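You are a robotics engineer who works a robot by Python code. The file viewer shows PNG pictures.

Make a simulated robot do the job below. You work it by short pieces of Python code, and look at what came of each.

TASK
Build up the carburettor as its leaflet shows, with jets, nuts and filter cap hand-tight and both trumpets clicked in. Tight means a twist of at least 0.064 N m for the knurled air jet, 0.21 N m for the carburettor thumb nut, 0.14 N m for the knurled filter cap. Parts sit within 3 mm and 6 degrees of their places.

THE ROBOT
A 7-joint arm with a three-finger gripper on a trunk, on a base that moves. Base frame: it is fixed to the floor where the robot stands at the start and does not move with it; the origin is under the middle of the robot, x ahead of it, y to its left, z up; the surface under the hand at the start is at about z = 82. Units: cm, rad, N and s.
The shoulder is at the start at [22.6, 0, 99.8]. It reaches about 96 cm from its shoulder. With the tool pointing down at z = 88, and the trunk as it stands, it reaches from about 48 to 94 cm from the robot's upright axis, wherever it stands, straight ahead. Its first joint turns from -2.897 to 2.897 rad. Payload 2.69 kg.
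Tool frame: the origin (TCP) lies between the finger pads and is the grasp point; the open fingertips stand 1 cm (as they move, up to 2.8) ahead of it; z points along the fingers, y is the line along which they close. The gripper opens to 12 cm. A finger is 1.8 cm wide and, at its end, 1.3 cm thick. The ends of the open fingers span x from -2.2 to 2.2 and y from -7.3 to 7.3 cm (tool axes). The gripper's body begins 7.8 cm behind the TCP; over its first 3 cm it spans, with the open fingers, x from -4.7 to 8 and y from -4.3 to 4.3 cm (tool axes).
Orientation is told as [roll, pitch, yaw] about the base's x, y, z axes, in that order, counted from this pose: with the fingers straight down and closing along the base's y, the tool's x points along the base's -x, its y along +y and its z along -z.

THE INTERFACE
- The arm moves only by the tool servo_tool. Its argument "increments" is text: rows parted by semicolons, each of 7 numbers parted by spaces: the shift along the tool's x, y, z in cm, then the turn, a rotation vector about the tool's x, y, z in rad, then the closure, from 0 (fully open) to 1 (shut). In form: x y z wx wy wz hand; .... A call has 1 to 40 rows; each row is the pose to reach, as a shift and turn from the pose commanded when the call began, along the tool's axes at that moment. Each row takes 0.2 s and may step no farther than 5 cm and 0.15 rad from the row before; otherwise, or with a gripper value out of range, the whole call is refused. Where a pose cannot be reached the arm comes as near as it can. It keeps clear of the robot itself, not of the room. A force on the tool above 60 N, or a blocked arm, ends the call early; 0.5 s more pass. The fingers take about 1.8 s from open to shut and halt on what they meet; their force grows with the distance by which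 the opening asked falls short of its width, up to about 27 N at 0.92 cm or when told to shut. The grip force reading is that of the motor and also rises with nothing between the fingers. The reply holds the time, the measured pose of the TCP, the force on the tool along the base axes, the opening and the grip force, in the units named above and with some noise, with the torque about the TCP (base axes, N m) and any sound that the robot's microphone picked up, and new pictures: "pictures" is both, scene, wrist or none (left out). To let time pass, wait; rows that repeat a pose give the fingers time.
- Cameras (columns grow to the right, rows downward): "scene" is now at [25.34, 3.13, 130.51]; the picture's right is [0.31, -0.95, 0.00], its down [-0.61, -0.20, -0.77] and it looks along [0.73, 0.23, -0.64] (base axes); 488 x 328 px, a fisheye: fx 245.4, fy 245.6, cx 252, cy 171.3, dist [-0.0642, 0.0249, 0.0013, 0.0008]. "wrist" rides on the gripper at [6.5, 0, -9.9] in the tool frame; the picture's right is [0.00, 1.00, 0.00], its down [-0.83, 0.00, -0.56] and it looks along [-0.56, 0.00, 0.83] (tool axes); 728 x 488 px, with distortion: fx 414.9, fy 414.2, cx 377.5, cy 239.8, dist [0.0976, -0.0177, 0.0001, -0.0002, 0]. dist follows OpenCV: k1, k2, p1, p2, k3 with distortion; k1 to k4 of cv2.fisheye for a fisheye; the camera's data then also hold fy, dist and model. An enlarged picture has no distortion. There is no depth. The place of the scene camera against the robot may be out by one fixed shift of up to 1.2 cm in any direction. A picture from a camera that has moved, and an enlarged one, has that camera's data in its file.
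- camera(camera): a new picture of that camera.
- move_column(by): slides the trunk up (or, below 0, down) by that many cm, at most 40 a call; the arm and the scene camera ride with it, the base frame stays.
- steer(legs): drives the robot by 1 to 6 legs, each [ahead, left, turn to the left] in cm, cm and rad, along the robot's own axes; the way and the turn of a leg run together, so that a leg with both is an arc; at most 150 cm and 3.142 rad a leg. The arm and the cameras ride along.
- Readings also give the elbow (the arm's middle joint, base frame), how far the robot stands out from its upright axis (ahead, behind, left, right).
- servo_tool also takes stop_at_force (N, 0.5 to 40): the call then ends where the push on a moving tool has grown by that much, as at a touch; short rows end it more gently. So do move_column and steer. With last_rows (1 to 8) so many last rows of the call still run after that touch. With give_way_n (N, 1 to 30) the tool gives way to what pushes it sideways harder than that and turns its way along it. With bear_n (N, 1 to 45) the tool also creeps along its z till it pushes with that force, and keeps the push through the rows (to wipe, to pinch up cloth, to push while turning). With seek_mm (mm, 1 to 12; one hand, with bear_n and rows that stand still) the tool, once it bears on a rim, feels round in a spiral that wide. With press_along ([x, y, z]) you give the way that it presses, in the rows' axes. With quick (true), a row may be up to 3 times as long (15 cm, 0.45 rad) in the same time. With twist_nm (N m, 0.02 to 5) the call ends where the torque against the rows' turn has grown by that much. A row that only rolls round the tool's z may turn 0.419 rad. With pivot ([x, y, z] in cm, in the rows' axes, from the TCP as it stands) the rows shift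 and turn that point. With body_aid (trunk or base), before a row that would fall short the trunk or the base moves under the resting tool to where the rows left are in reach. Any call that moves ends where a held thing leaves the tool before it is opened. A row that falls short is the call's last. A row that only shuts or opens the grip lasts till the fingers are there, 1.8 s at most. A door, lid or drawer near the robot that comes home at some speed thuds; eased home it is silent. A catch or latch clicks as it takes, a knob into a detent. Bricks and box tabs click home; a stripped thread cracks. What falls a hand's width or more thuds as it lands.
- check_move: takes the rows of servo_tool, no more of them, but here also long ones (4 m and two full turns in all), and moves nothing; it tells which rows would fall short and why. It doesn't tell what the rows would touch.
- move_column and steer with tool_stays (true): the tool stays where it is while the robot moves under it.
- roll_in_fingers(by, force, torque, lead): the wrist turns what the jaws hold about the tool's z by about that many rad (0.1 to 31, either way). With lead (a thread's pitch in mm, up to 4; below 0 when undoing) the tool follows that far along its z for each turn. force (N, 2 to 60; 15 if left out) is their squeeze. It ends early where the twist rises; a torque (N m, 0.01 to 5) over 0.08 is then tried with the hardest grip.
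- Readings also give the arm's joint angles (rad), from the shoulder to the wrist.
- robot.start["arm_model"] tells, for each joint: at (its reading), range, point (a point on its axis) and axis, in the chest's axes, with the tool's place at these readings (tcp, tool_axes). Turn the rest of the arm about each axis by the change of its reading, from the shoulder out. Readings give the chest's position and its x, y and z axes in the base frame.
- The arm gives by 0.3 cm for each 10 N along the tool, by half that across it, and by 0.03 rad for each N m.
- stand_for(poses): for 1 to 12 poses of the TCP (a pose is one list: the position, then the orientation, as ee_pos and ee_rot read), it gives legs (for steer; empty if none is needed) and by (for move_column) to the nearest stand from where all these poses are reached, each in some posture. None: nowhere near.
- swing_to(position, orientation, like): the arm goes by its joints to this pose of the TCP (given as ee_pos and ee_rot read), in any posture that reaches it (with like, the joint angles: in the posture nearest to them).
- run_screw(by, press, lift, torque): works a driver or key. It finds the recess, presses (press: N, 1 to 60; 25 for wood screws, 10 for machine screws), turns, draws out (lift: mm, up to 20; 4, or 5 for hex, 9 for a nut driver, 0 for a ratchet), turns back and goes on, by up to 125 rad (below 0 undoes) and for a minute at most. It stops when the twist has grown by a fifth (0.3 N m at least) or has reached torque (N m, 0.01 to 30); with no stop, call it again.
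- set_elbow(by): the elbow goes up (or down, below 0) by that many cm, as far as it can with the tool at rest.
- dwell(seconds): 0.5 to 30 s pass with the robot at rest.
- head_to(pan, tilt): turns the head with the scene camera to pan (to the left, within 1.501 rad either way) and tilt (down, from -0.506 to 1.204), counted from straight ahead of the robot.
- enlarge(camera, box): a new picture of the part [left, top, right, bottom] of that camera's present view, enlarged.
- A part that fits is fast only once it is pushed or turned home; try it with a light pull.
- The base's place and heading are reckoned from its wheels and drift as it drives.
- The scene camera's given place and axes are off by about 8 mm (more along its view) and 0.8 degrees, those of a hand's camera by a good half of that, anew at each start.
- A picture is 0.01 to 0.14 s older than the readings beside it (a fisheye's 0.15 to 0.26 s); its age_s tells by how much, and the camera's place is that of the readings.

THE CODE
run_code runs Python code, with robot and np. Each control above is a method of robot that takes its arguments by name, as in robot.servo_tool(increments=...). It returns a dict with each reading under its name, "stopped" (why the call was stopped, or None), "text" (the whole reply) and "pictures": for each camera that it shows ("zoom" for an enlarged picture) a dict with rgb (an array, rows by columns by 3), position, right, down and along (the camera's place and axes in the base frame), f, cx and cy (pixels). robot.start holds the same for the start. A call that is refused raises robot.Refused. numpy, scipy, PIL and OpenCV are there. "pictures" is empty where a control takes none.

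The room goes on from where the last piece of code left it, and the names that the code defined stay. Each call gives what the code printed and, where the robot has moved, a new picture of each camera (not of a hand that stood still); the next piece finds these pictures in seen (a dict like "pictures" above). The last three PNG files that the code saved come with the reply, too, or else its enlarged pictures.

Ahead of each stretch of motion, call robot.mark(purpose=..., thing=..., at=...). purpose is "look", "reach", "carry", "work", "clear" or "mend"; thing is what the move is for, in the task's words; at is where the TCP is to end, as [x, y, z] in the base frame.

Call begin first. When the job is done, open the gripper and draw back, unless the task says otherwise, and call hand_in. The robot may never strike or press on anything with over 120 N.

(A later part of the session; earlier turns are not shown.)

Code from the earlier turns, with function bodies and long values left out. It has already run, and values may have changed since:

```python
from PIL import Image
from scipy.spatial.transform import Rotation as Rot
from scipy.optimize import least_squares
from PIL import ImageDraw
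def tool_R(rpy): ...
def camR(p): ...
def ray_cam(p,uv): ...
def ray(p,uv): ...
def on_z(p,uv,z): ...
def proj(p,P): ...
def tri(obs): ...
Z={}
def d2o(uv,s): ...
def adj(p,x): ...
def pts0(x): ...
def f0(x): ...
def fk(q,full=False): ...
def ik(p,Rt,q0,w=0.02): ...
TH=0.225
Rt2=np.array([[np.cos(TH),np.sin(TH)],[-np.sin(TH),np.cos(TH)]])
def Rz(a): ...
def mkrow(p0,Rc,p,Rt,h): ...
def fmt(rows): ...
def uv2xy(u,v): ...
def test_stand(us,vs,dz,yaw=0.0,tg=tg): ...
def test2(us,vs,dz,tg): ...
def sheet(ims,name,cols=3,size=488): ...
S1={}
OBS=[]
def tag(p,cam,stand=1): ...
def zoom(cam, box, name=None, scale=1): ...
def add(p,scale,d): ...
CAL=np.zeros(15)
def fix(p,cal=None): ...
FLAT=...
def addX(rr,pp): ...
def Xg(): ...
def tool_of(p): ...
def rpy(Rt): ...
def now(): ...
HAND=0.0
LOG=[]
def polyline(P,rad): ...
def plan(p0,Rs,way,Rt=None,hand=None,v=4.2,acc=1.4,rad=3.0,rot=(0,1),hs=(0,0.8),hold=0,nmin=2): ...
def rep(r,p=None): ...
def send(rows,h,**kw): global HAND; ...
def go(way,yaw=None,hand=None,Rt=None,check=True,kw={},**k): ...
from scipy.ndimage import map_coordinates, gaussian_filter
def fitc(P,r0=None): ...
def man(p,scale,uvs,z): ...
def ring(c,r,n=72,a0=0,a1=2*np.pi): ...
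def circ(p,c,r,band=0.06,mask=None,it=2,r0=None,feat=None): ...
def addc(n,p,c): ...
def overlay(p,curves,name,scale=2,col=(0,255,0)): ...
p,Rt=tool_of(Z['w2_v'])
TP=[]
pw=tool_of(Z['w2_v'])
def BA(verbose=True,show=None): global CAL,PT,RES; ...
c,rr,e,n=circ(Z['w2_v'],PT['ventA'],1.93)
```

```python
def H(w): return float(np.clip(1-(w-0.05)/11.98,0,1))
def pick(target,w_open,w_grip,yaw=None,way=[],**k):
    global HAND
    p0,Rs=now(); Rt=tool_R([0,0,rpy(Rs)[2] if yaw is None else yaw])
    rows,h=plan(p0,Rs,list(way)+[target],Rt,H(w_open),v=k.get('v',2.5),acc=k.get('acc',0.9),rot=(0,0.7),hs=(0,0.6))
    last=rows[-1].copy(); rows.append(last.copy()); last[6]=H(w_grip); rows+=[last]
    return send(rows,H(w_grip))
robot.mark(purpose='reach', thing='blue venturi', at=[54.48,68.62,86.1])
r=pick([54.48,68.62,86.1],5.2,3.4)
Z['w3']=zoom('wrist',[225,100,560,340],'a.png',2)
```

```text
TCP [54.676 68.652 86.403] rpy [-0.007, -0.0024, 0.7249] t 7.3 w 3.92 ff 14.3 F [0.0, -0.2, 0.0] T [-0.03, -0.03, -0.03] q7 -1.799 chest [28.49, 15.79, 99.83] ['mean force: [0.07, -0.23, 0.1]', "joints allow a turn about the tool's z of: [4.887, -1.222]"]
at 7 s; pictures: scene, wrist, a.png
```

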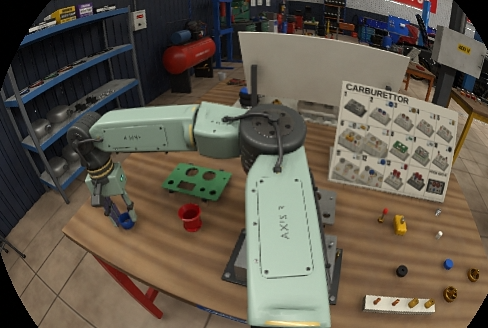

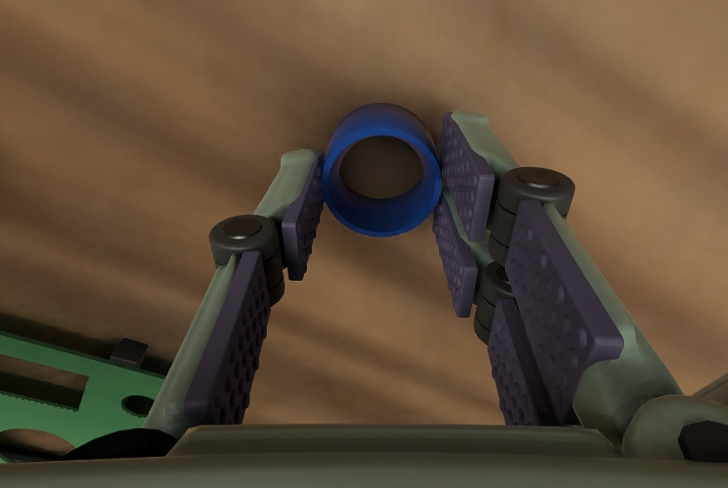

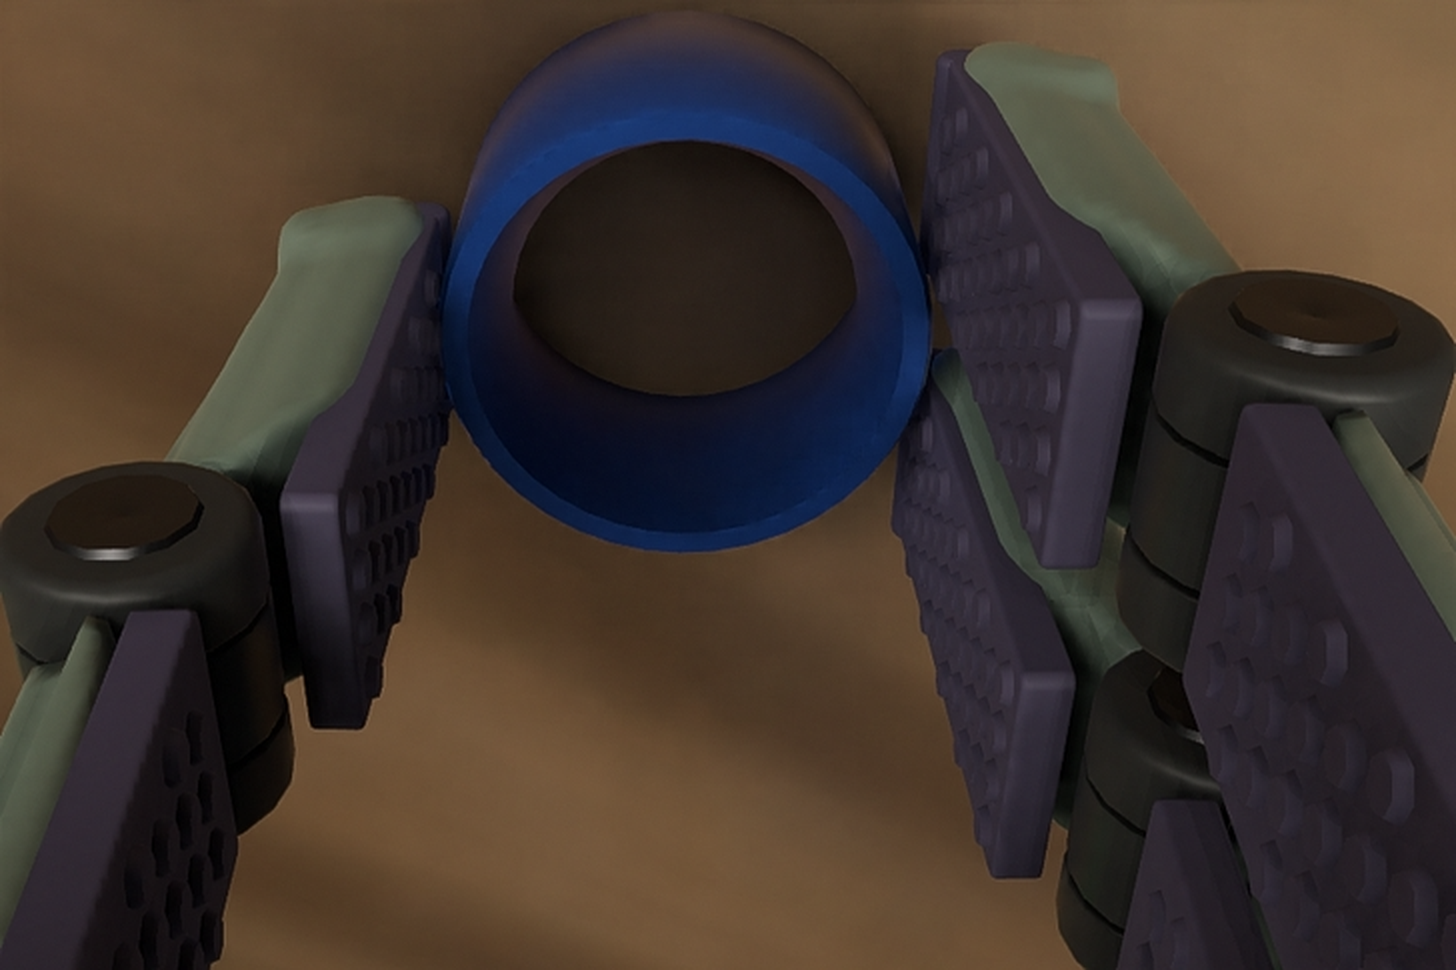

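```python
# track the commanded pose from here on
pa,Ra=tool_of(LOG[0][1]); CMD_R=tool_R([0,0,TH+0.5]); CMD_P=np.array([54.1,68.4,92.5])
Rt_=tool_R([0,0,rpy(Ra)[2]])
CMD_P=CMD_P+CMD_R@(Ra.T@(np.array([54.48,68.62,86.1])-pa)); CMD_R=CMD_R@Ra.T@Rt_
print('cmd',CMD_P,rpy(CMD_R))
ERR=[]
def send(rows,h,**kw):
    global HAND,CMD_P,CMD_R
    r=robot.servo_tool(increments=fmt(rows),**kw); HAND=h
    w=tag(robot.camera(camera='wrist')['pictures']['wrist'],'wrist'); addX(r,w); LOG.append((r,w)); rep(r)
    p,Rt=tool_of(w)
    if r['stopped'] or 'bear_n' in kw or 'give_way_n' in kw:
        CMD_P,CMD_R=p,Rt; print('   (cmd reset to measured)')
    else:
        CMD_P=CMD_P+CMD_R@rows[-1][:3]; CMD_R=CMD_R@Rot.from_rotvec(rows[-1][3:6]).as_matrix()
        e=np.r_[p-CMD_P,Rot.from_matrix(Rt@CMD_R.T).as_rotvec()]; ERR.append((e,np.array(r['joint angles']))); print('   meas-cmd',e[:3],e[3:].round(4).tolist(),'q',r['joint angles'])
    return r
def go(way,yaw=None,hand=None,Rt=None,check=True,kw={},**k):
    if yaw is not None: Rt=tool_R([0,0,yaw])
    rows,h=plan(CMD_P,CMD_R,way,Rt,hand,**k)
    if check:
        t=robot.check_move(increments=fmt(rows))['text']
        if 'every row' not in t: raise Exception(t)
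    return send(rows,h,**kw)
def pick(target,w_open,w_grip,yaw=None,way=[],**k):
    Rt=None if yaw is None else tool_R([0,0,yaw])
    rows,h=plan(CMD_P,CMD_R,list(way)+[target],Rt,H(w_open),v=k.get('v',2.5),acc=k.get('acc',0.9),rot=(0,0.7),hs=(0,0.6))
    last=rows[-1].copy(); rows.append(last.copy()); last[6]=H(w_grip); rows+=[last]
    return send(rows,H(w_grip))
def intool(p,X):
    a,b=tool_of(p); return b.T@(np.array(X)-a)
c,rr,e,n=circ(Z['w3'],man(Z['w3'],2,[(443,340),(931,330),(688,114),(685,552)],84.25)[0],1.95); print(c,rr,e,n)
held=intool(Z['w3'],c); heldb=intool(Z['w3'],c-[0,0,2.4]); print(held,heldb)
boreL=np.array([67.69,32.29,88.78]); boreR=np.array([69.05,26.65,88.78])
Rt=tool_R([0,0,TH]); T=boreL+[0,0,1.3]-Rt@heldb; print(T)
robot.mark(purpose='carry', thing='blue venturi', at=T.tolist())
r=go([[CMD_P[0],CMD_P[1],97.5],[T[0],T[1],98.5],T],yaw=TH,rad=4,rot=(0.1,0.85),hold=1)
Z['w4']=zoom('wrist',[150,20,620,340],'a.png',2)
```

```text
cmd [54.727 68.561 86.271] [-0.004 -0.002  0.725]
[54.738 68.67  84.25 ] 1.972476431000292 0.004583648073791191 88
[-0.053 -0.012  2.153] [-0.047  0.005  4.553]
[67.645 32.275 94.633]
TCP [67.724 32.36  94.601] rpy [0.0006, 0.0024, 0.2264] t 10.8 w 3.92 ff 14.2 F [0.0, 0.1, -0.4] T [0.02, -0.02, -0.03] q7 -1.756 chest [28.48, 15.66, 99.81] ["joints allow a turn about the tool's z of: [4.887, -1.222]"]
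   meas-cmd [ 0.079  0.085 -0.032] [0.0001, 0.0025, 0.0014] q [0.963, 1.81, -1.11, 2.243, -1.087, 1.759, -1.756]
at 11 s; pictures: scene, wrist, a.png
```

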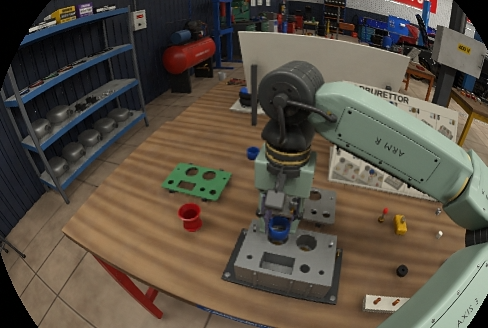

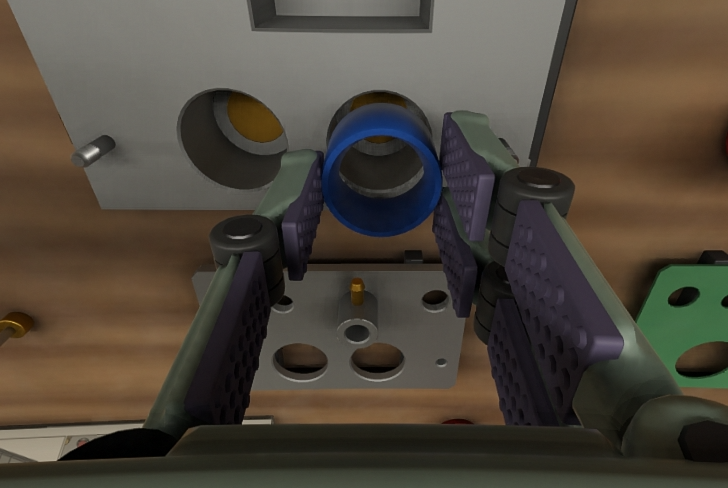

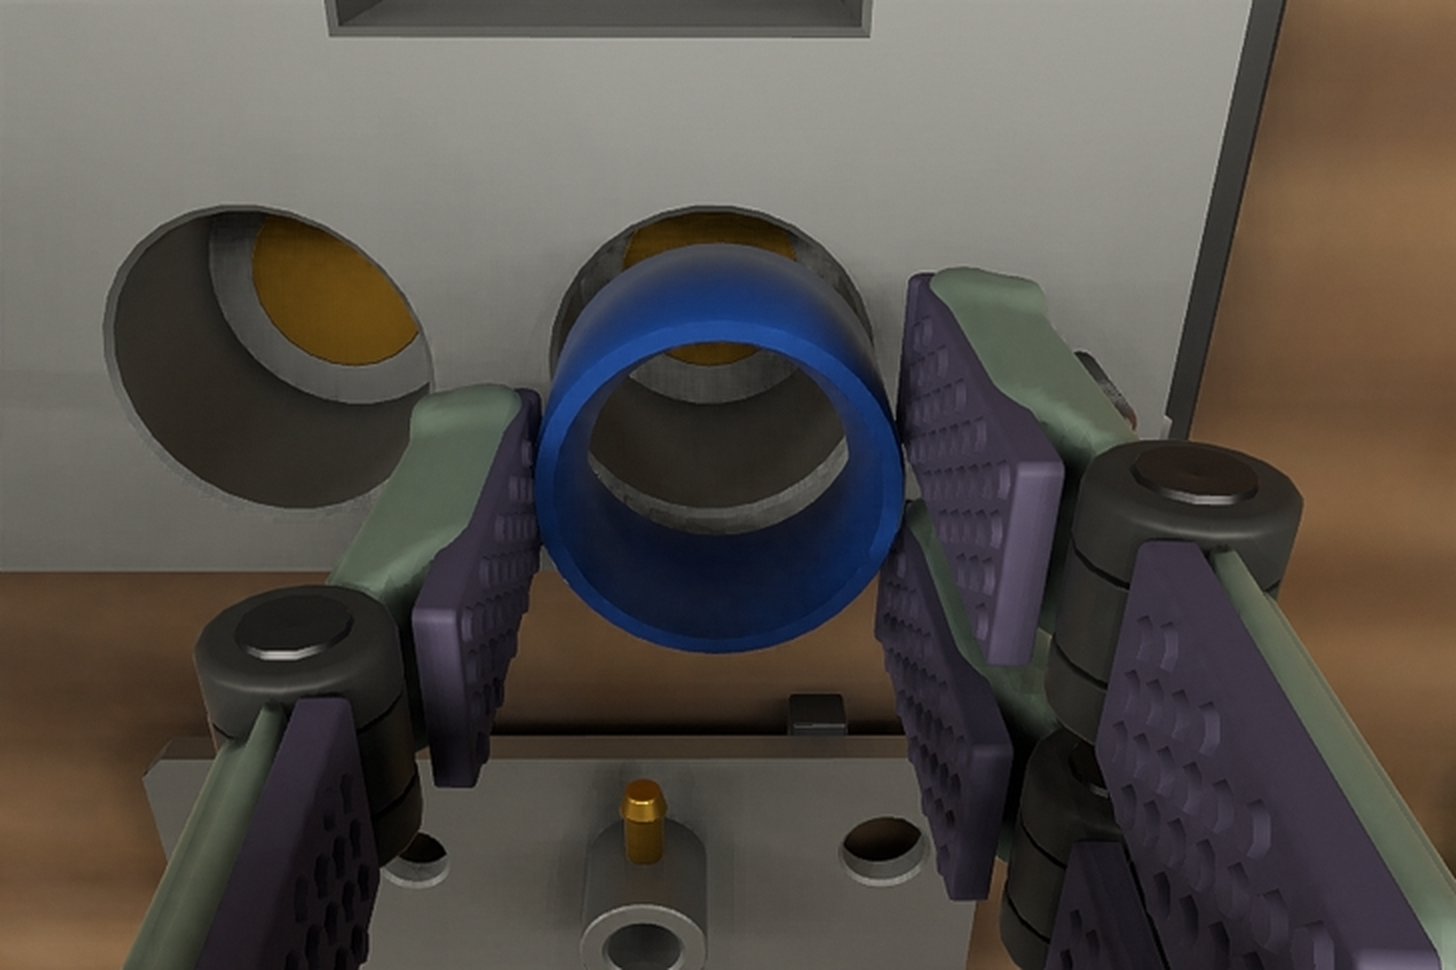

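```python
Z['w4b']=zoom('wrist',[50,70,300,240],'a.png',2)
Z['w4c']=zoom('wrist',[240,260,480,400],'b.png',2)
Z['s4']=zoom('scene',[245,205,315,275],'c.png',2)
```

```text
at 11 s; pictures: a.png, b.png, c.png
```

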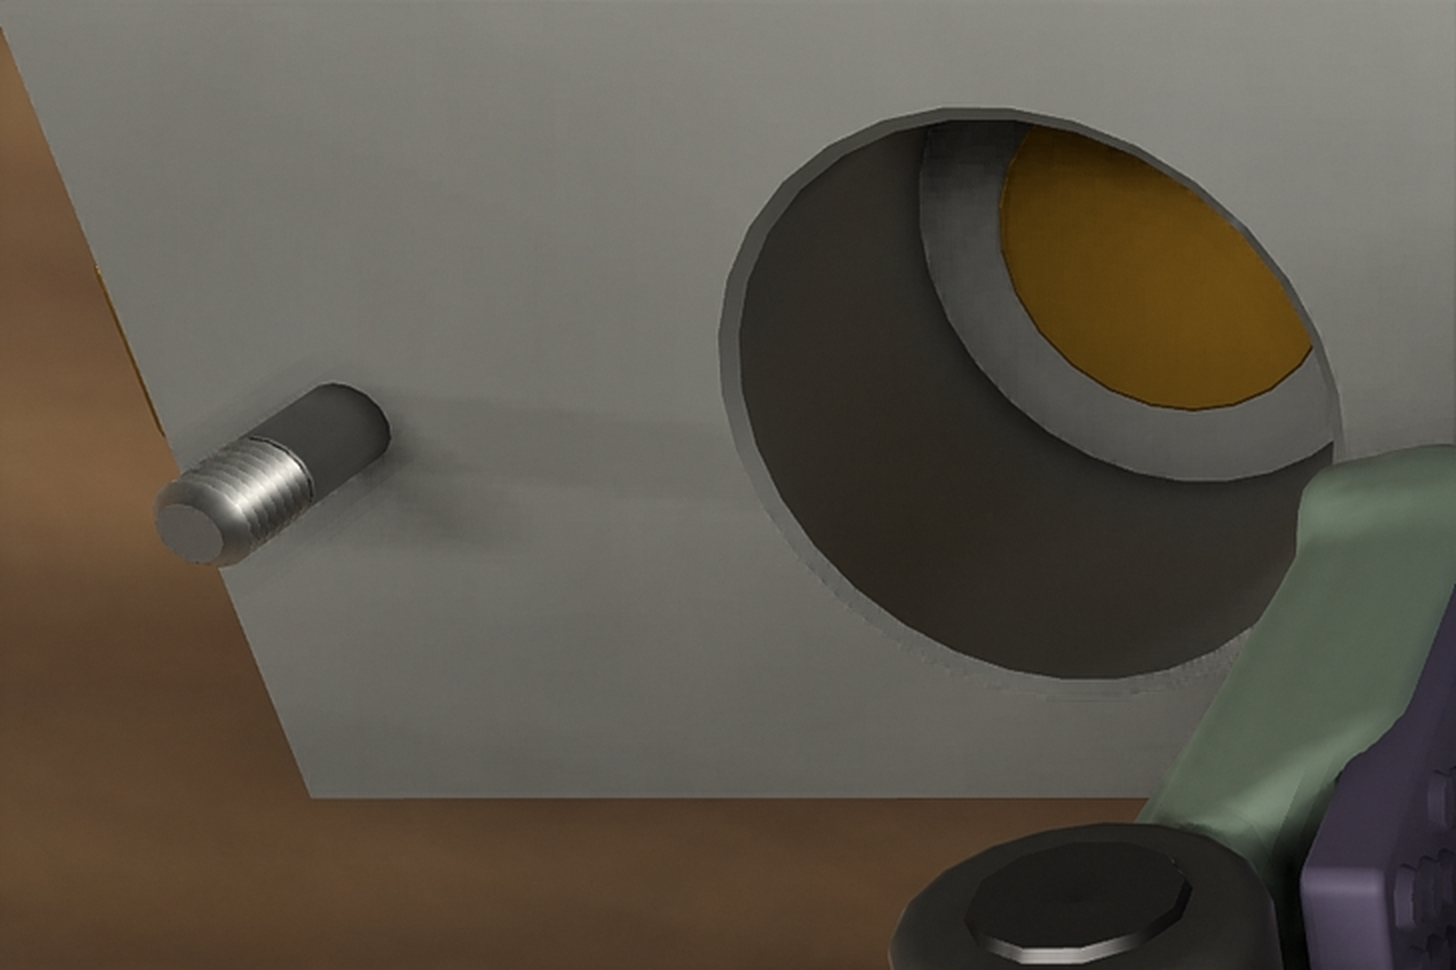

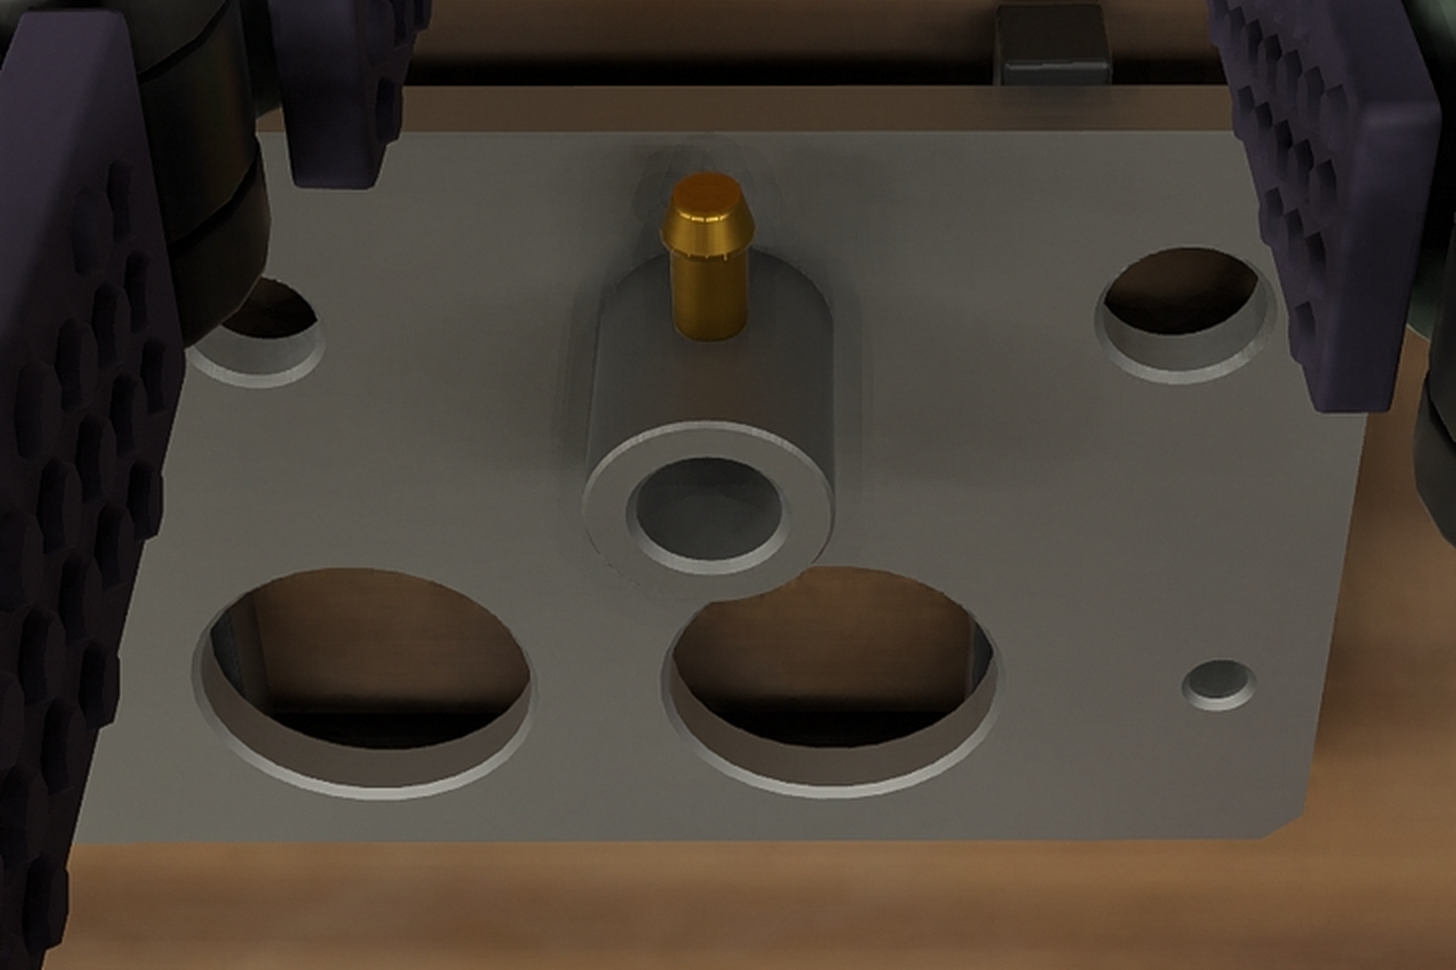

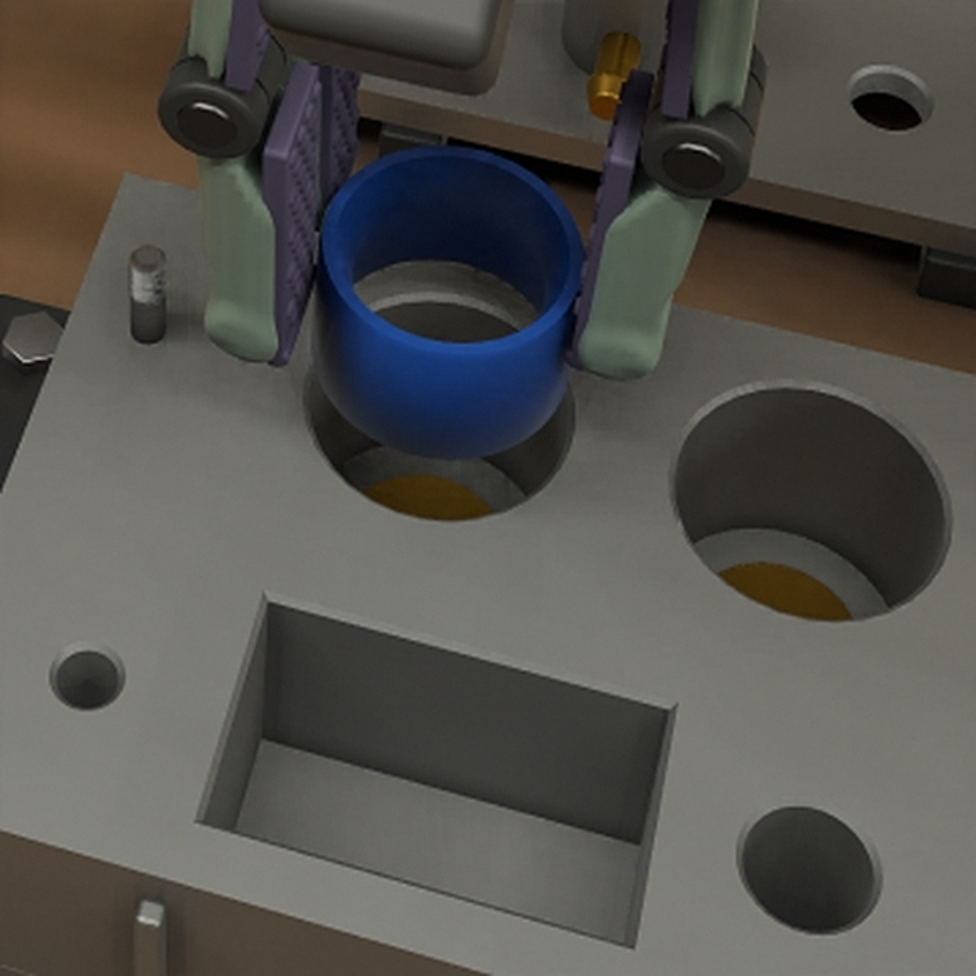

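```python
add(Z['w4b'],2,dict(studRtop=(189,533),cRR=(311,798)))
add(Z['w4c'],2,dict(cvJetL=(1183,314),cvStudL=(1219,683),bossTop=(709,513)))
add(Z['w4'],2,dict(chRR=(329,37),chRL=(871,37)))
add(Z['s4'],2,dict(chRR=(678,705),chRL=(264,591),chFL=(195,821),chFR=(634,947),wellL=(87,677),pump=(809,869),cRL=(126,173),studLtop=(147,256),cvPl=(891,97)))
add(Z['s_body'],2,dict(chRR=(534,484),chRL=(339,475),chFL=(303,560),chFR=(507,569)))
add(Z['w_body'],1.5,dict(chFR=(594,278),chFL=(848,227),chRL=(825,365)))
FLAT[0]+=['chRR','chRL','chFL','chFR','boreR','boreL']
zb=PT['wellR'][2]
for nm,pic,uvs in [('boreR',Z['w1_body'],[(373,95),(651,120),(528,271),(405,2),(590,2)]),('boreL',Z['w1_body'],[(751,110),(1026,120),(888,272),(790,8),(985,8)]),
   ('boreR',Z['w4b'],[(719,345),(975,107),(1342,420),(1090,700),(790,175),(1230,212),(800,560)]),('boreR',Z['s4'],[(669,480),(953,520),(795,380),(830,621),(890,412),(715,578)]),
   ('boreL',Z['w4'],[(710,206),(552,335),(873,340),(610,243),(820,250),(712,524)]),('boreL',Z['s4'],[(303,395),(576,410),(447,521),(340,475),(540,485)])]:
    c,rr,e=man(pic,2,uvs,zb); print(nm,c,rr,e); addc(nm,pic,c)
# held ring seen from both cameras
pT,RT=tool_of(Z['w4']); cg=pT+RT@held
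c,rr,e,n=circ(Z['w4'],cg,1.96); print('ring w',c,rr,e,n); addc('ring4',Z['w4'],c)
c,rr,e=man(Z['s4'],2,[(321,245),(584,262),(450,150),(455,357),(360,180),(550,325)],cg[2]); print('ring s',c,rr,e); addc('ring4',Z['s4'],c)
BA(show=['ventA','ring4','boreL','boreR','wellR','wellL','pump','studRtop','studLtop','chRR','chRL','chFL','chFR'])
print(intool(Z['w4'],PT['ring4']), held)
```

```text
boreR [69.053 26.665 88.775] 2.128281281779653 0.005831925149877293
boreL [67.7   32.304 88.775] 2.1268851778254194 0.003805295427340649
boreR [69.097 26.696 88.775] 2.1395033686044638 0.0023234066903308204
boreR [69.075 26.617 88.775] 2.1474936925086237 0.01601464984755352
boreL [67.813 32.321 88.775] 2.1479550785394577 0.007534403158730774
boreL [67.778 32.305 88.775] 2.153265870359975 0.004116242949049109
ring w [67.772 32.364 92.448] 1.9684043863369964 0.006042140443137667 87
ring s [67.818 32.365 92.448] 1.9378085106430811 0.034139311630065006
CAL [-0.1469, 0.5552, 0.0045, -0.0018, 0.0041, -0.0043, -0.1908, 0.9217, 1.9825, 0.0113, 0.0025, 0.0058, -0.224, -0.2095, 0.0037]
sd  [0.0289, 0.0288, 0.0701, 0.0008, 0.0008, 0.0008, 0.0601, 0.0599, 0.0652, 0.0011, 0.0011, 0.0006, 0.0435, 0.0502, 0.0007]
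rms 0.63 toolpts [0.8 0.1 0.2 0.4 0.6 0.7 0.7 0.3 0.4 0.2]
  worst studRtop scene 1 3.0 mm [0.98 0.18]
  worst cRR wrist 0 2.4 mm [-0.61  0.81]
  worst cvStudL wrist 1 2.2 mm [ 0.23 -0.58]
  worst cRL scene 1 2.1 mm [ 0.32 -0.76]
ventA [54.514 68.657 84.2  ] uv [68.458 54.764] sd [0.033 0.049 0.083]
ring4 [67.663 32.336 92.675] uv [73.172 16.425] sd [0.071 0.039 0.131]
boreL [67.852 32.345 88.677] uv [73.358 16.391] sd [0.043 0.036 0.076]
boreR [69.173 26.678 88.66 ] uv [73.381 10.572] sd [0.044 0.036 0.075]
wellR [64.089 21.441 88.667] uv [67.258  6.602] sd [0.051 0.04  0.075]
wellL [60.919 34.717 88.665] uv [67.129 20.25 ] sd [0.042 0.039 0.075]
pump [63.503 24.597 88.671] uv [67.39   9.809] sd [0.047 0.037 0.075]
studRtop [70.277 21.986 90.572] uv [73.411  5.752] sd [0.047 0.04  0.072]
studLtop [66.7   37.03  90.557] uv [73.28  21.215] sd [0.041 0.039 0.074]
chRR [64.926 27.108 88.653] uv [69.337 11.94 ] sd [0.042 0.035 0.075]
chRL [63.475 33.15  88.659] uv [69.271 18.153] sd [0.038 0.035 0.075]
chFL [59.798 32.259 88.66 ] uv [65.488 18.105] sd [0.043 0.039 0.075]
chFR [61.236 26.238 88.665] uv [65.547 11.914] sd [0.047 0.037 0.075]
[ 0.06  -0.011  1.926] [-0.053 -0.012  2.153]
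at 11 s; pictures: none, as the robot has not moved
```

```python
for k in ['s1_body','s2_h','s4']: print(Z[k]['position'],Z[k]['along'].round(4).tolist(),Z[k]['right'].round(4).tolist())
for rr_,_ in LOG: print(rr_['robot x, y, heading'],rr_['chest position'],rr_['trunk travel left (down, up)'])
T=CMD_P+np.array([0.11,0,0]); T2=np.array([T[0],T[1],91.78])
robot.mark(purpose='carry', thing='blue venturi', at=T2.tolist())
r=go([T-[0,0,0.6],T2],v=0.5,acc=0.5,rad=0.3,hold=2,kw=dict(stop_at_force=4))
Z['w5']=zoom('wrist',[150,20,620,340],'a.png',2)
```

```text
[ 40.17  21.65 130.5 ] [0.6589, 0.3937, -0.641] [0.513, -0.8584, 0.0001]
[ 40.19  21.68 130.47] [0.659, 0.394, -0.6407] [0.5132, -0.8583, 0.0]
[ 40.19  21.68 130.37] [0.659, 0.394, -0.6407] [0.5132, -0.8583, 0.0]
[16.29, 12.68, 0.225] [28.49, 15.79, 99.83] [-57.5, 3.8]
[16.29, 12.68, 0.225] [28.49, 15.79, 99.83] [-57.5, 3.8]
[16.29, 12.68, 0.225] [28.48, 15.66, 99.81] [-57.5, 3.8]
TCP [67.922 32.358 91.894] rpy [0.0008, 0.0004, 0.2267] t 13.0 w 3.92 ff 14.3 F [-0.7, -1.3, 0.2] T [0.0, -0.05, -0.02] STOPPED: stopped in row 9: the force on the tool changed by as much as was asked; the commanded pose now lies on the row's line, as far along as the tool got q7 -1.749 chest [28.48, 15.66, 99.8] ['mean force: [0.3, -0.09, 2.1]', "joints allow a turn about the tool's z of: [4.887, -1.222]", "stopped in row 9: the force on the tool changed by as much as was asked; the commanded pose now lies on the row's line, as far along as the tool got"]
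   (cmd reset to measured)
at 13 s; pictures: scene, wrist, a.png
```

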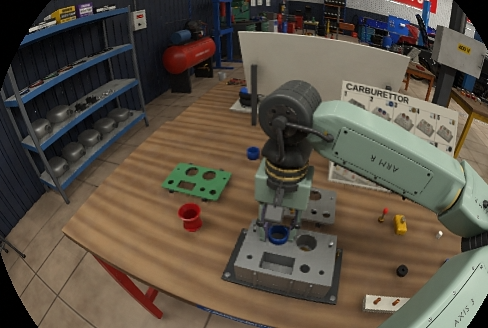

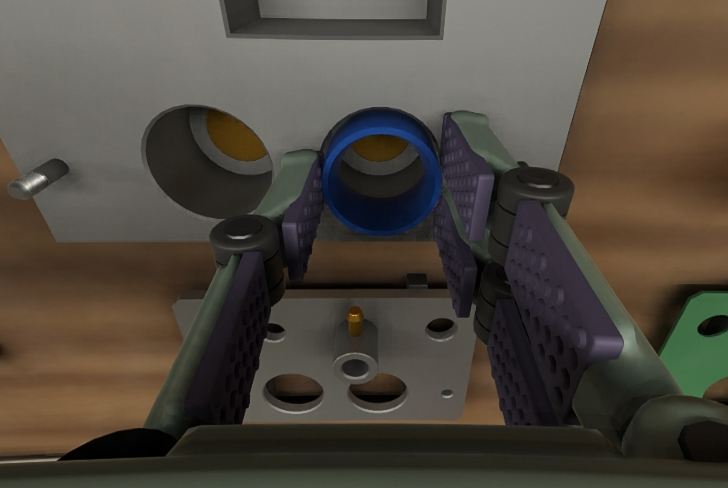

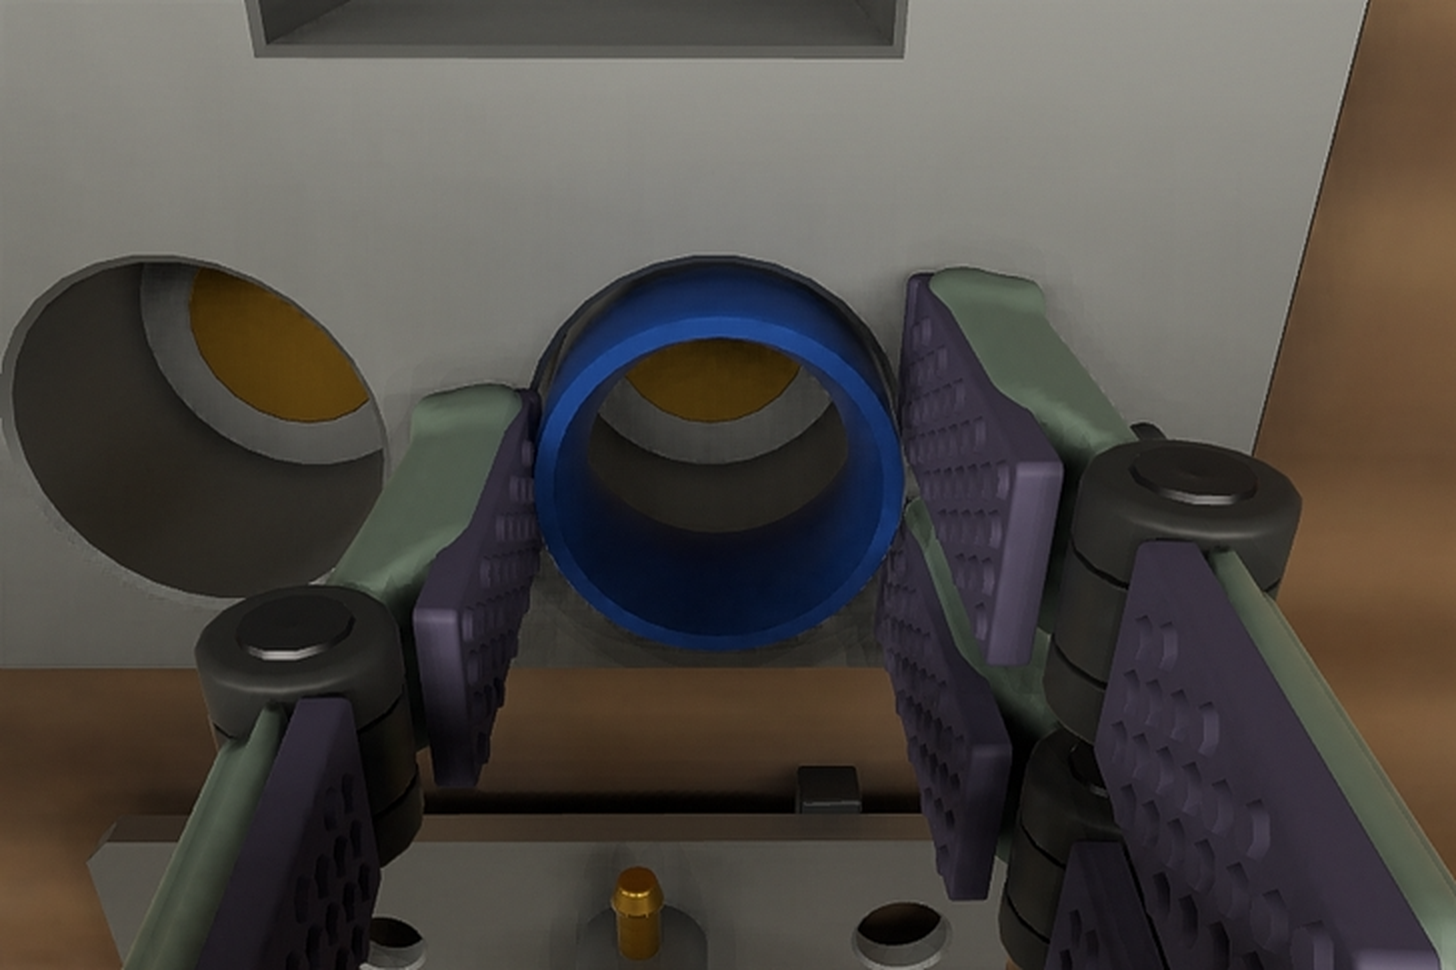

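```python
Z['s5']=zoom('scene',[245,205,315,275],'c.png',2)
Z['w5b']=zoom('wrist',[0,80,290,270],'b.png',2)
```

```text
at 13 s; pictures: c.png, b.png
```

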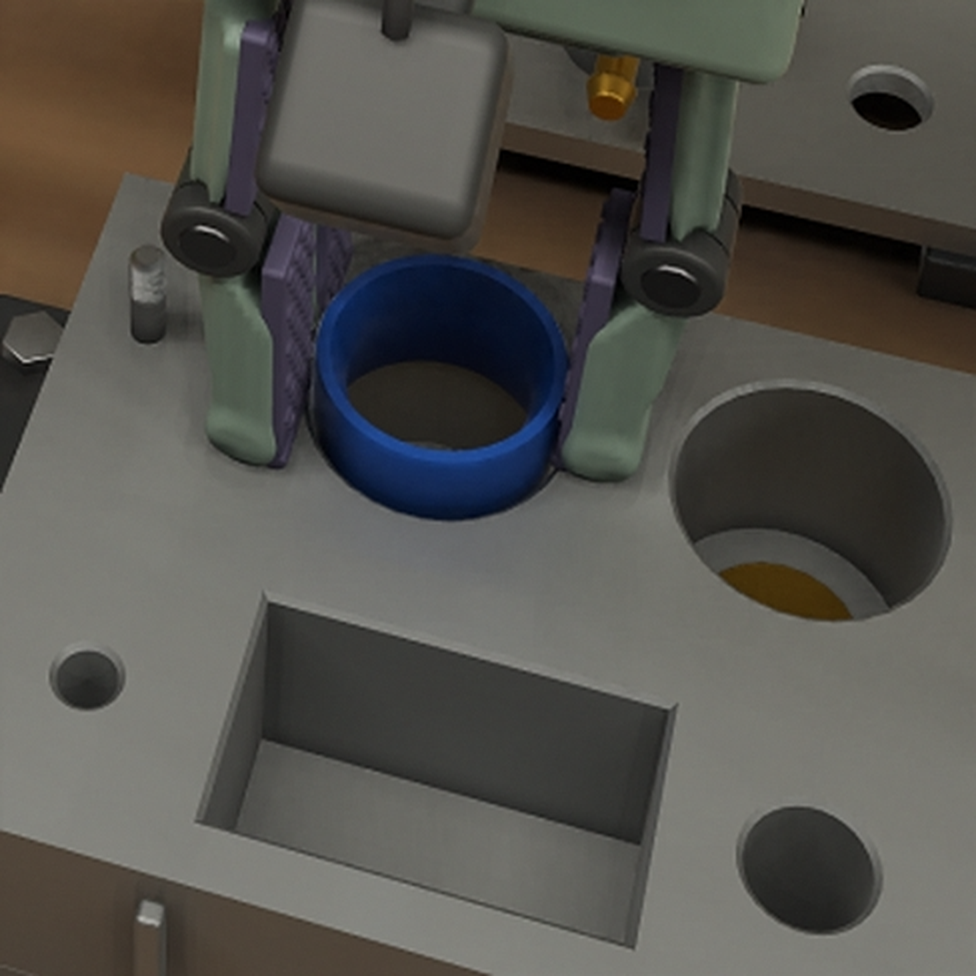

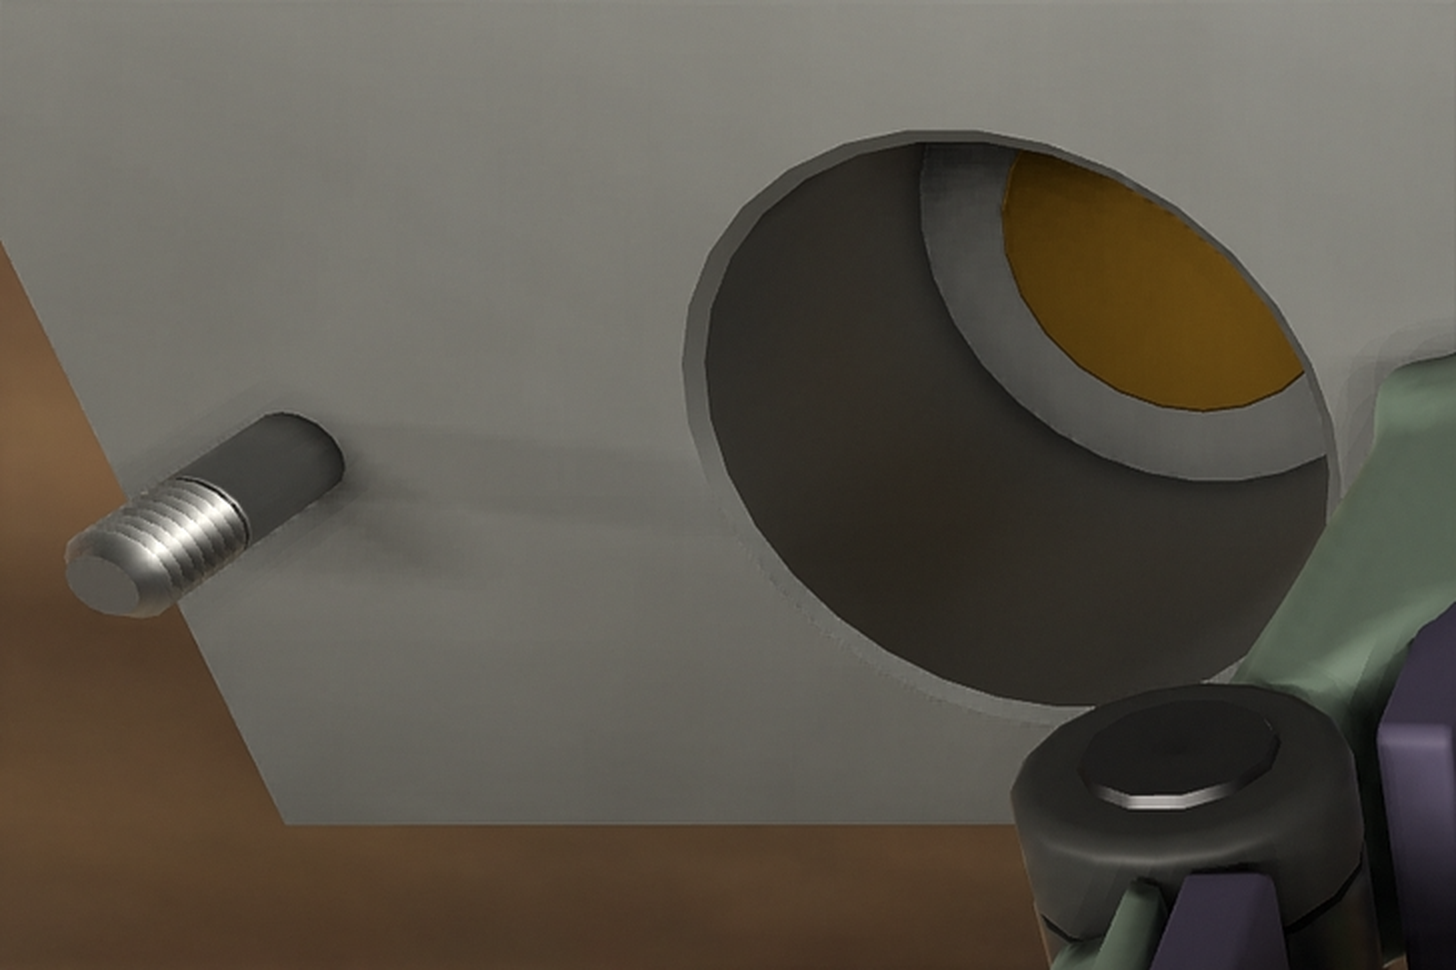

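```python
add(Z['w5b'],2,dict(studRtop=(102,584),cRR=(286,825)))
add(Z['w5'],2,dict(chRR=(255,57),chRL=(904,58)))
c,rr,e=man(Z['w5b'],2,[(682,365),(950,130),(1336,450),(1060,724),(750,205),(1230,238),(800,617)],88.67); print(c,rr,e); addc('boreR',Z['w5b'],c)
for n in ['studRtop','cRR','chRR','chRL','boreR']:
    ob=[(fix(p),uv) for m,p,uv in OBS if m==n and p['cam']=='wrist' and p['stand']==1]
    print(n,len(ob),tri(ob),tri(ob[-2:]))
for k in ['w4','w5']:
    ob={m:on_z(fix(p),uv,88.67) for m,p,uv in OBS if p is Z[k]}; print(k,ob['chRR'],ob['chRL'],np.linalg.norm(ob['chRR']-ob['chRL']),fix(Z[k])['position'])
print(Z['s5']['position'],Z['s4']['position'])
pT,RT=tool_of(Z['w5'])
tips=[pT+RT@np.array(X) for X in [(2.13,1.96,2.8),(0.86,-1.96,2.8)]]
print(tips,[ (proj(fix(Z['s5']),t)+.5)*2-.5 for t in tips],[ (proj(fix(Z['w5']),t)+.5)*2-.5 for t in tips])
```

```text
[69.226 26.603 88.67 ] 2.1639990036326457 0.006042505490129191
studRtop 3 (array([70.227, 22.031, 90.733]), array([0.02, 0.05, 0.04])) (array([69.826, 22.444, 91.332]), array([0.01, 0.01]))
cRR 3 (array([73.456, 21.461, 88.819]), array([0.01, 0.05, 0.04])) (array([72.892, 21.91 , 89.523]), array([0.01, 0.01]))
chRR 2 (array([64.681, 27.398, 89.924]), array([0., 0.])) (array([64.681, 27.398, 89.924]), array([0., 0.]))
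chRL 2 (array([63.59 , 33.289, 87.709]), array([0.02, 0.02])) (array([63.59 , 33.289, 87.709]), array([0.02, 0.02]))
boreR 3 (array([69.138, 26.691, 88.801]), array([0.03, 0.04, 0.05])) (array([68.719, 26.911, 89.631]), array([0.01, 0.01]))
w4 [64.927 27.118 88.67 ] [63.473 33.153 88.67 ] 6.207939814438154 [ 61.816  30.763 104.853]
w5 [64.953 27.051 88.67 ] [63.5   33.115 88.67 ] 6.235378402682189 [ 61.996  30.753 102.134]
[ 40.19  21.68 130.37] [ 40.19  21.68 130.37]
[array([65.404, 33.791, 89.096]), array([67.523, 30.257, 89.093])] [array([287.395, 460.02 ]), array([553.9  , 458.141])] [array([913.116, 280.015]), array([536.978, 394.369])]
at 13 s; pictures: none, as the robot has not moved
```

```python
def grip(w,n=1,**kw):
    return send([np.r_[np.zeros(6),H(w)]]*n,H(w),**kw)
robot.mark(purpose='clear', thing='blue venturi', at=CMD_P.tolist())
CMD_P=np.array([T2[0],T2[1],91.89]); CMD_R=tool_R([0,0,TH])
r=grip(5.1,2)
Z['w6']=zoom('wrist',[150,20,620,340],'a.png',2)
```

```text
TCP [67.921 32.358 91.893] rpy [0.0009, 0.0005, 0.2267] t 14.0 w 5.05 ff 0.1 F [0.3, 0.9, 0.6] T [-0.01, 0.02, 0.01] q7 -1.749 chest [28.48, 15.66, 99.8] ['mean force: [0.14, 0.1, -0.08]', "joints allow a turn about the tool's z of: [4.887, -1.222]"]
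   meas-cmd [0.166 0.083 0.003] [0.0007, 0.0007, 0.0017] q [0.967, 1.775, -1.171, 2.279, -1.15, 1.726, -1.749]
at 14 s; pictures: scene, wrist, a.png
```

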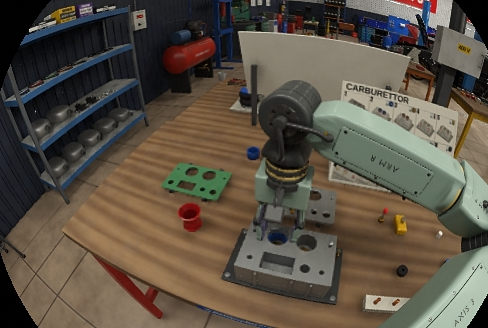

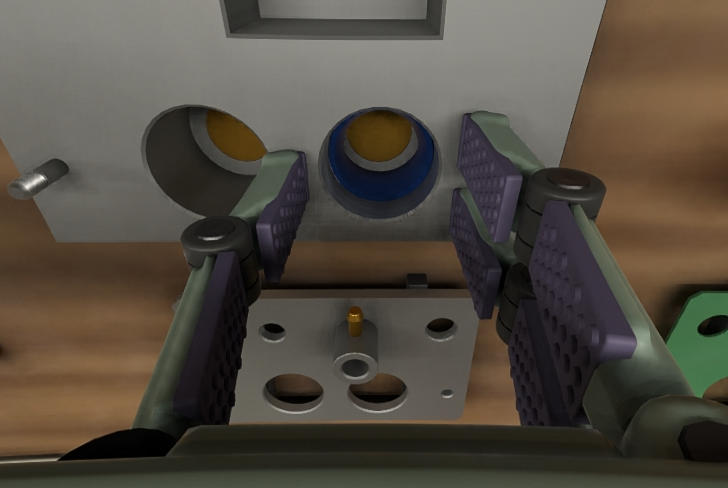

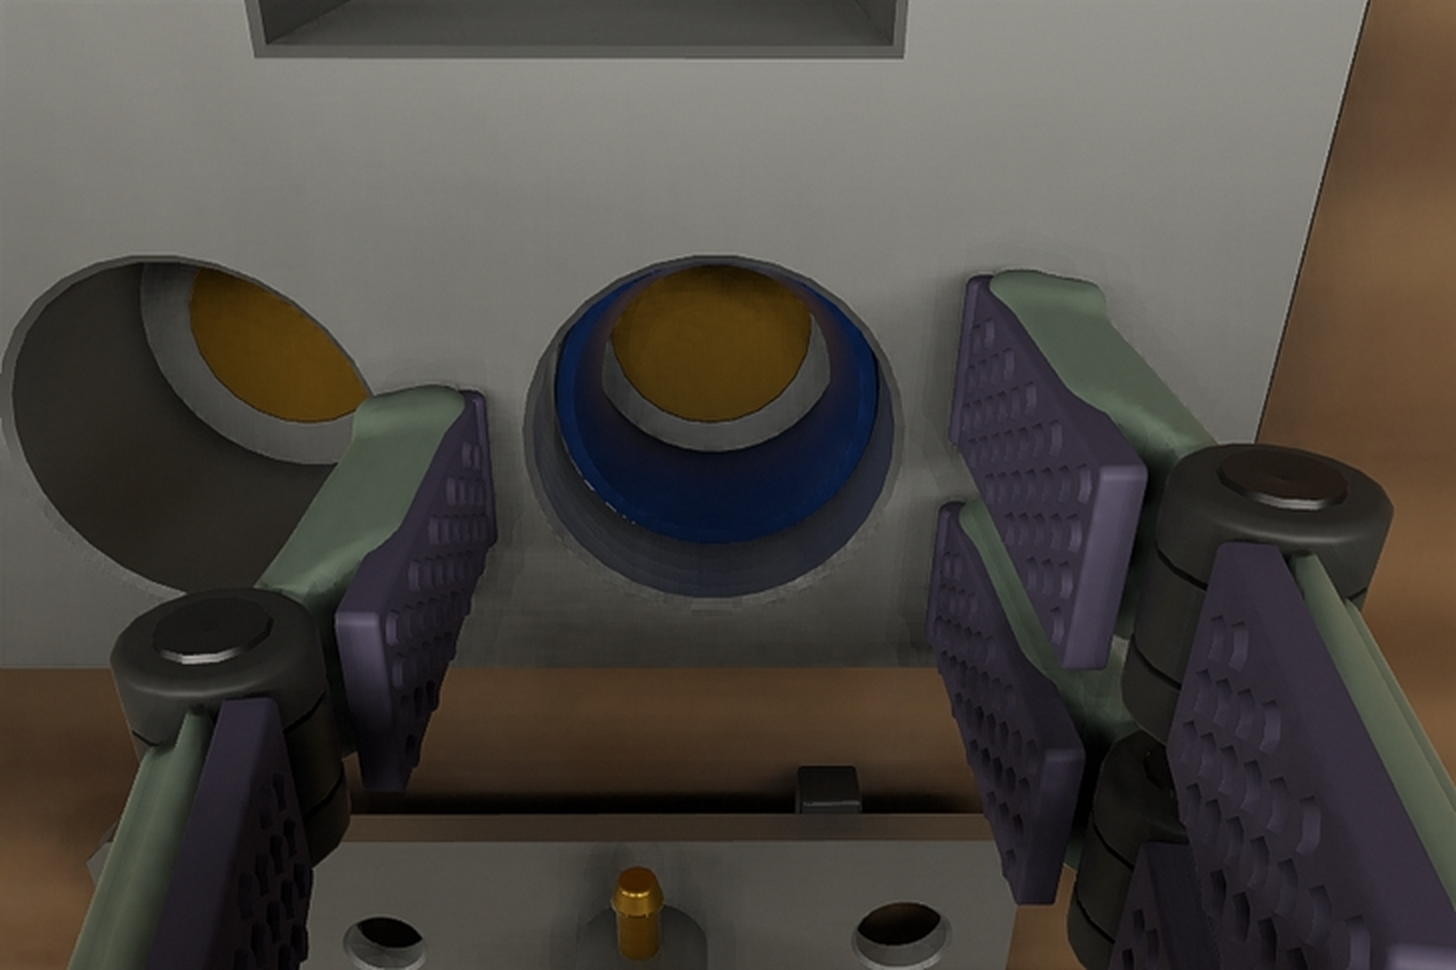

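```python
zb=88.8
c,rr,e=man(Z['w6'],2,[(524,425),(904,430),(712,255),(712,607),(580,300),(845,305)],zb); print('boreL',c,rr,e); addc('boreL',Z['w6'],c)
for z in (87.6,87.4,87.2): print('ring top',man(Z['w6'],2,[(556,392),(879,392),(718,544),(600,497),(840,490)],z))
for z in (85.2,85.0,84.8): print('floor',man(Z['w5b'],2,[(921,195),(1215,481),(990,372),(1100,455),(1325,455)],z))
for z in (89.3,89.1,88.9):
    P=on_z(fix(Z['w6']),d2o([(969,279),(951,440),(943,506),(927,635),(485,394),(496,540)],2),z); print(z,np.array([intool(Z['w6'],x) for x in P])[:,:2].round(2).tolist())
T=np.r_[PT['ventB'][:2],91.5]; print(T)
robot.mark(purpose='reach', thing='blue venturi', at=T.tolist())
r=go([[CMD_P[0],CMD_P[1],97],[T[0],T[1],96],T],yaw=TH-0.9,hand=H(5.4),rad=3,rot=(0.1,0.85),hs=(0.3,0.8),hold=1)
Z['w7']=zoom('wrist',[150,20,620,340],'a.png',2)
```

```text
boreL [67.781 32.275 88.8  ] 2.128602835830777 0.006883943103006995
ring top (array([67.741, 32.325, 87.6  ]), np.float64(1.937267268706685), np.float64(0.0009365308881688073))
ring top (array([67.82 , 32.347, 87.4  ]), np.float64(1.963925607648157), np.float64(0.0009490948511239328))
ring top (array([67.899, 32.368, 87.2  ]), np.float64(1.9905839453548853), np.float64(0.0009616445210685054))
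floor (array([69.024, 26.743, 85.2  ]), np.float64(1.9948132866944077), np.float64(0.0009502761755377787))
floor (array([69.107, 26.695, 85.   ]), np.float64(2.018372992298053), np.float64(0.000961105040448551))
floor (array([69.19 , 26.648, 84.8  ]), np.float64(2.0419326963547446), np.float64(0.0009719201633653363))
89.3 [[2.21, 2.49], [0.46, 2.51], [-0.33, 2.51], [-2.04, 2.52], [0.94, -2.48], [-0.8, -2.51]]
89.1 [[2.15, 2.53], [0.38, 2.55], [-0.43, 2.56], [-2.16, 2.56], [0.86, -2.52], [-0.91, -2.54]]
88.9 [[2.09, 2.57], [0.29, 2.59], [-0.53, 2.6], [-2.29, 2.6], [0.78, -2.55], [-1.02, -2.58]]
[96.813 54.951 91.5  ]
TCP [96.969 54.883 91.517] rpy [0.0039, 0.003, -0.6769] t 17.5 w 5.33 ff 0.1 F [-0.8, -0.8, -1.0] T [0.0, -0.02, -0.02] q7 -1.604 chest [28.48, 15.66, 99.8] ["joints allow a turn about the tool's z of: [4.538, -1.396]"]
   meas-cmd [ 0.156 -0.067  0.017] [0.0049, -0.0001, -0.0019] q [-0.026, 1.819, -1.63, 0.599, -1.377, 1.738, -1.604]
at 17 s; pictures: scene, wrist, a.png
```

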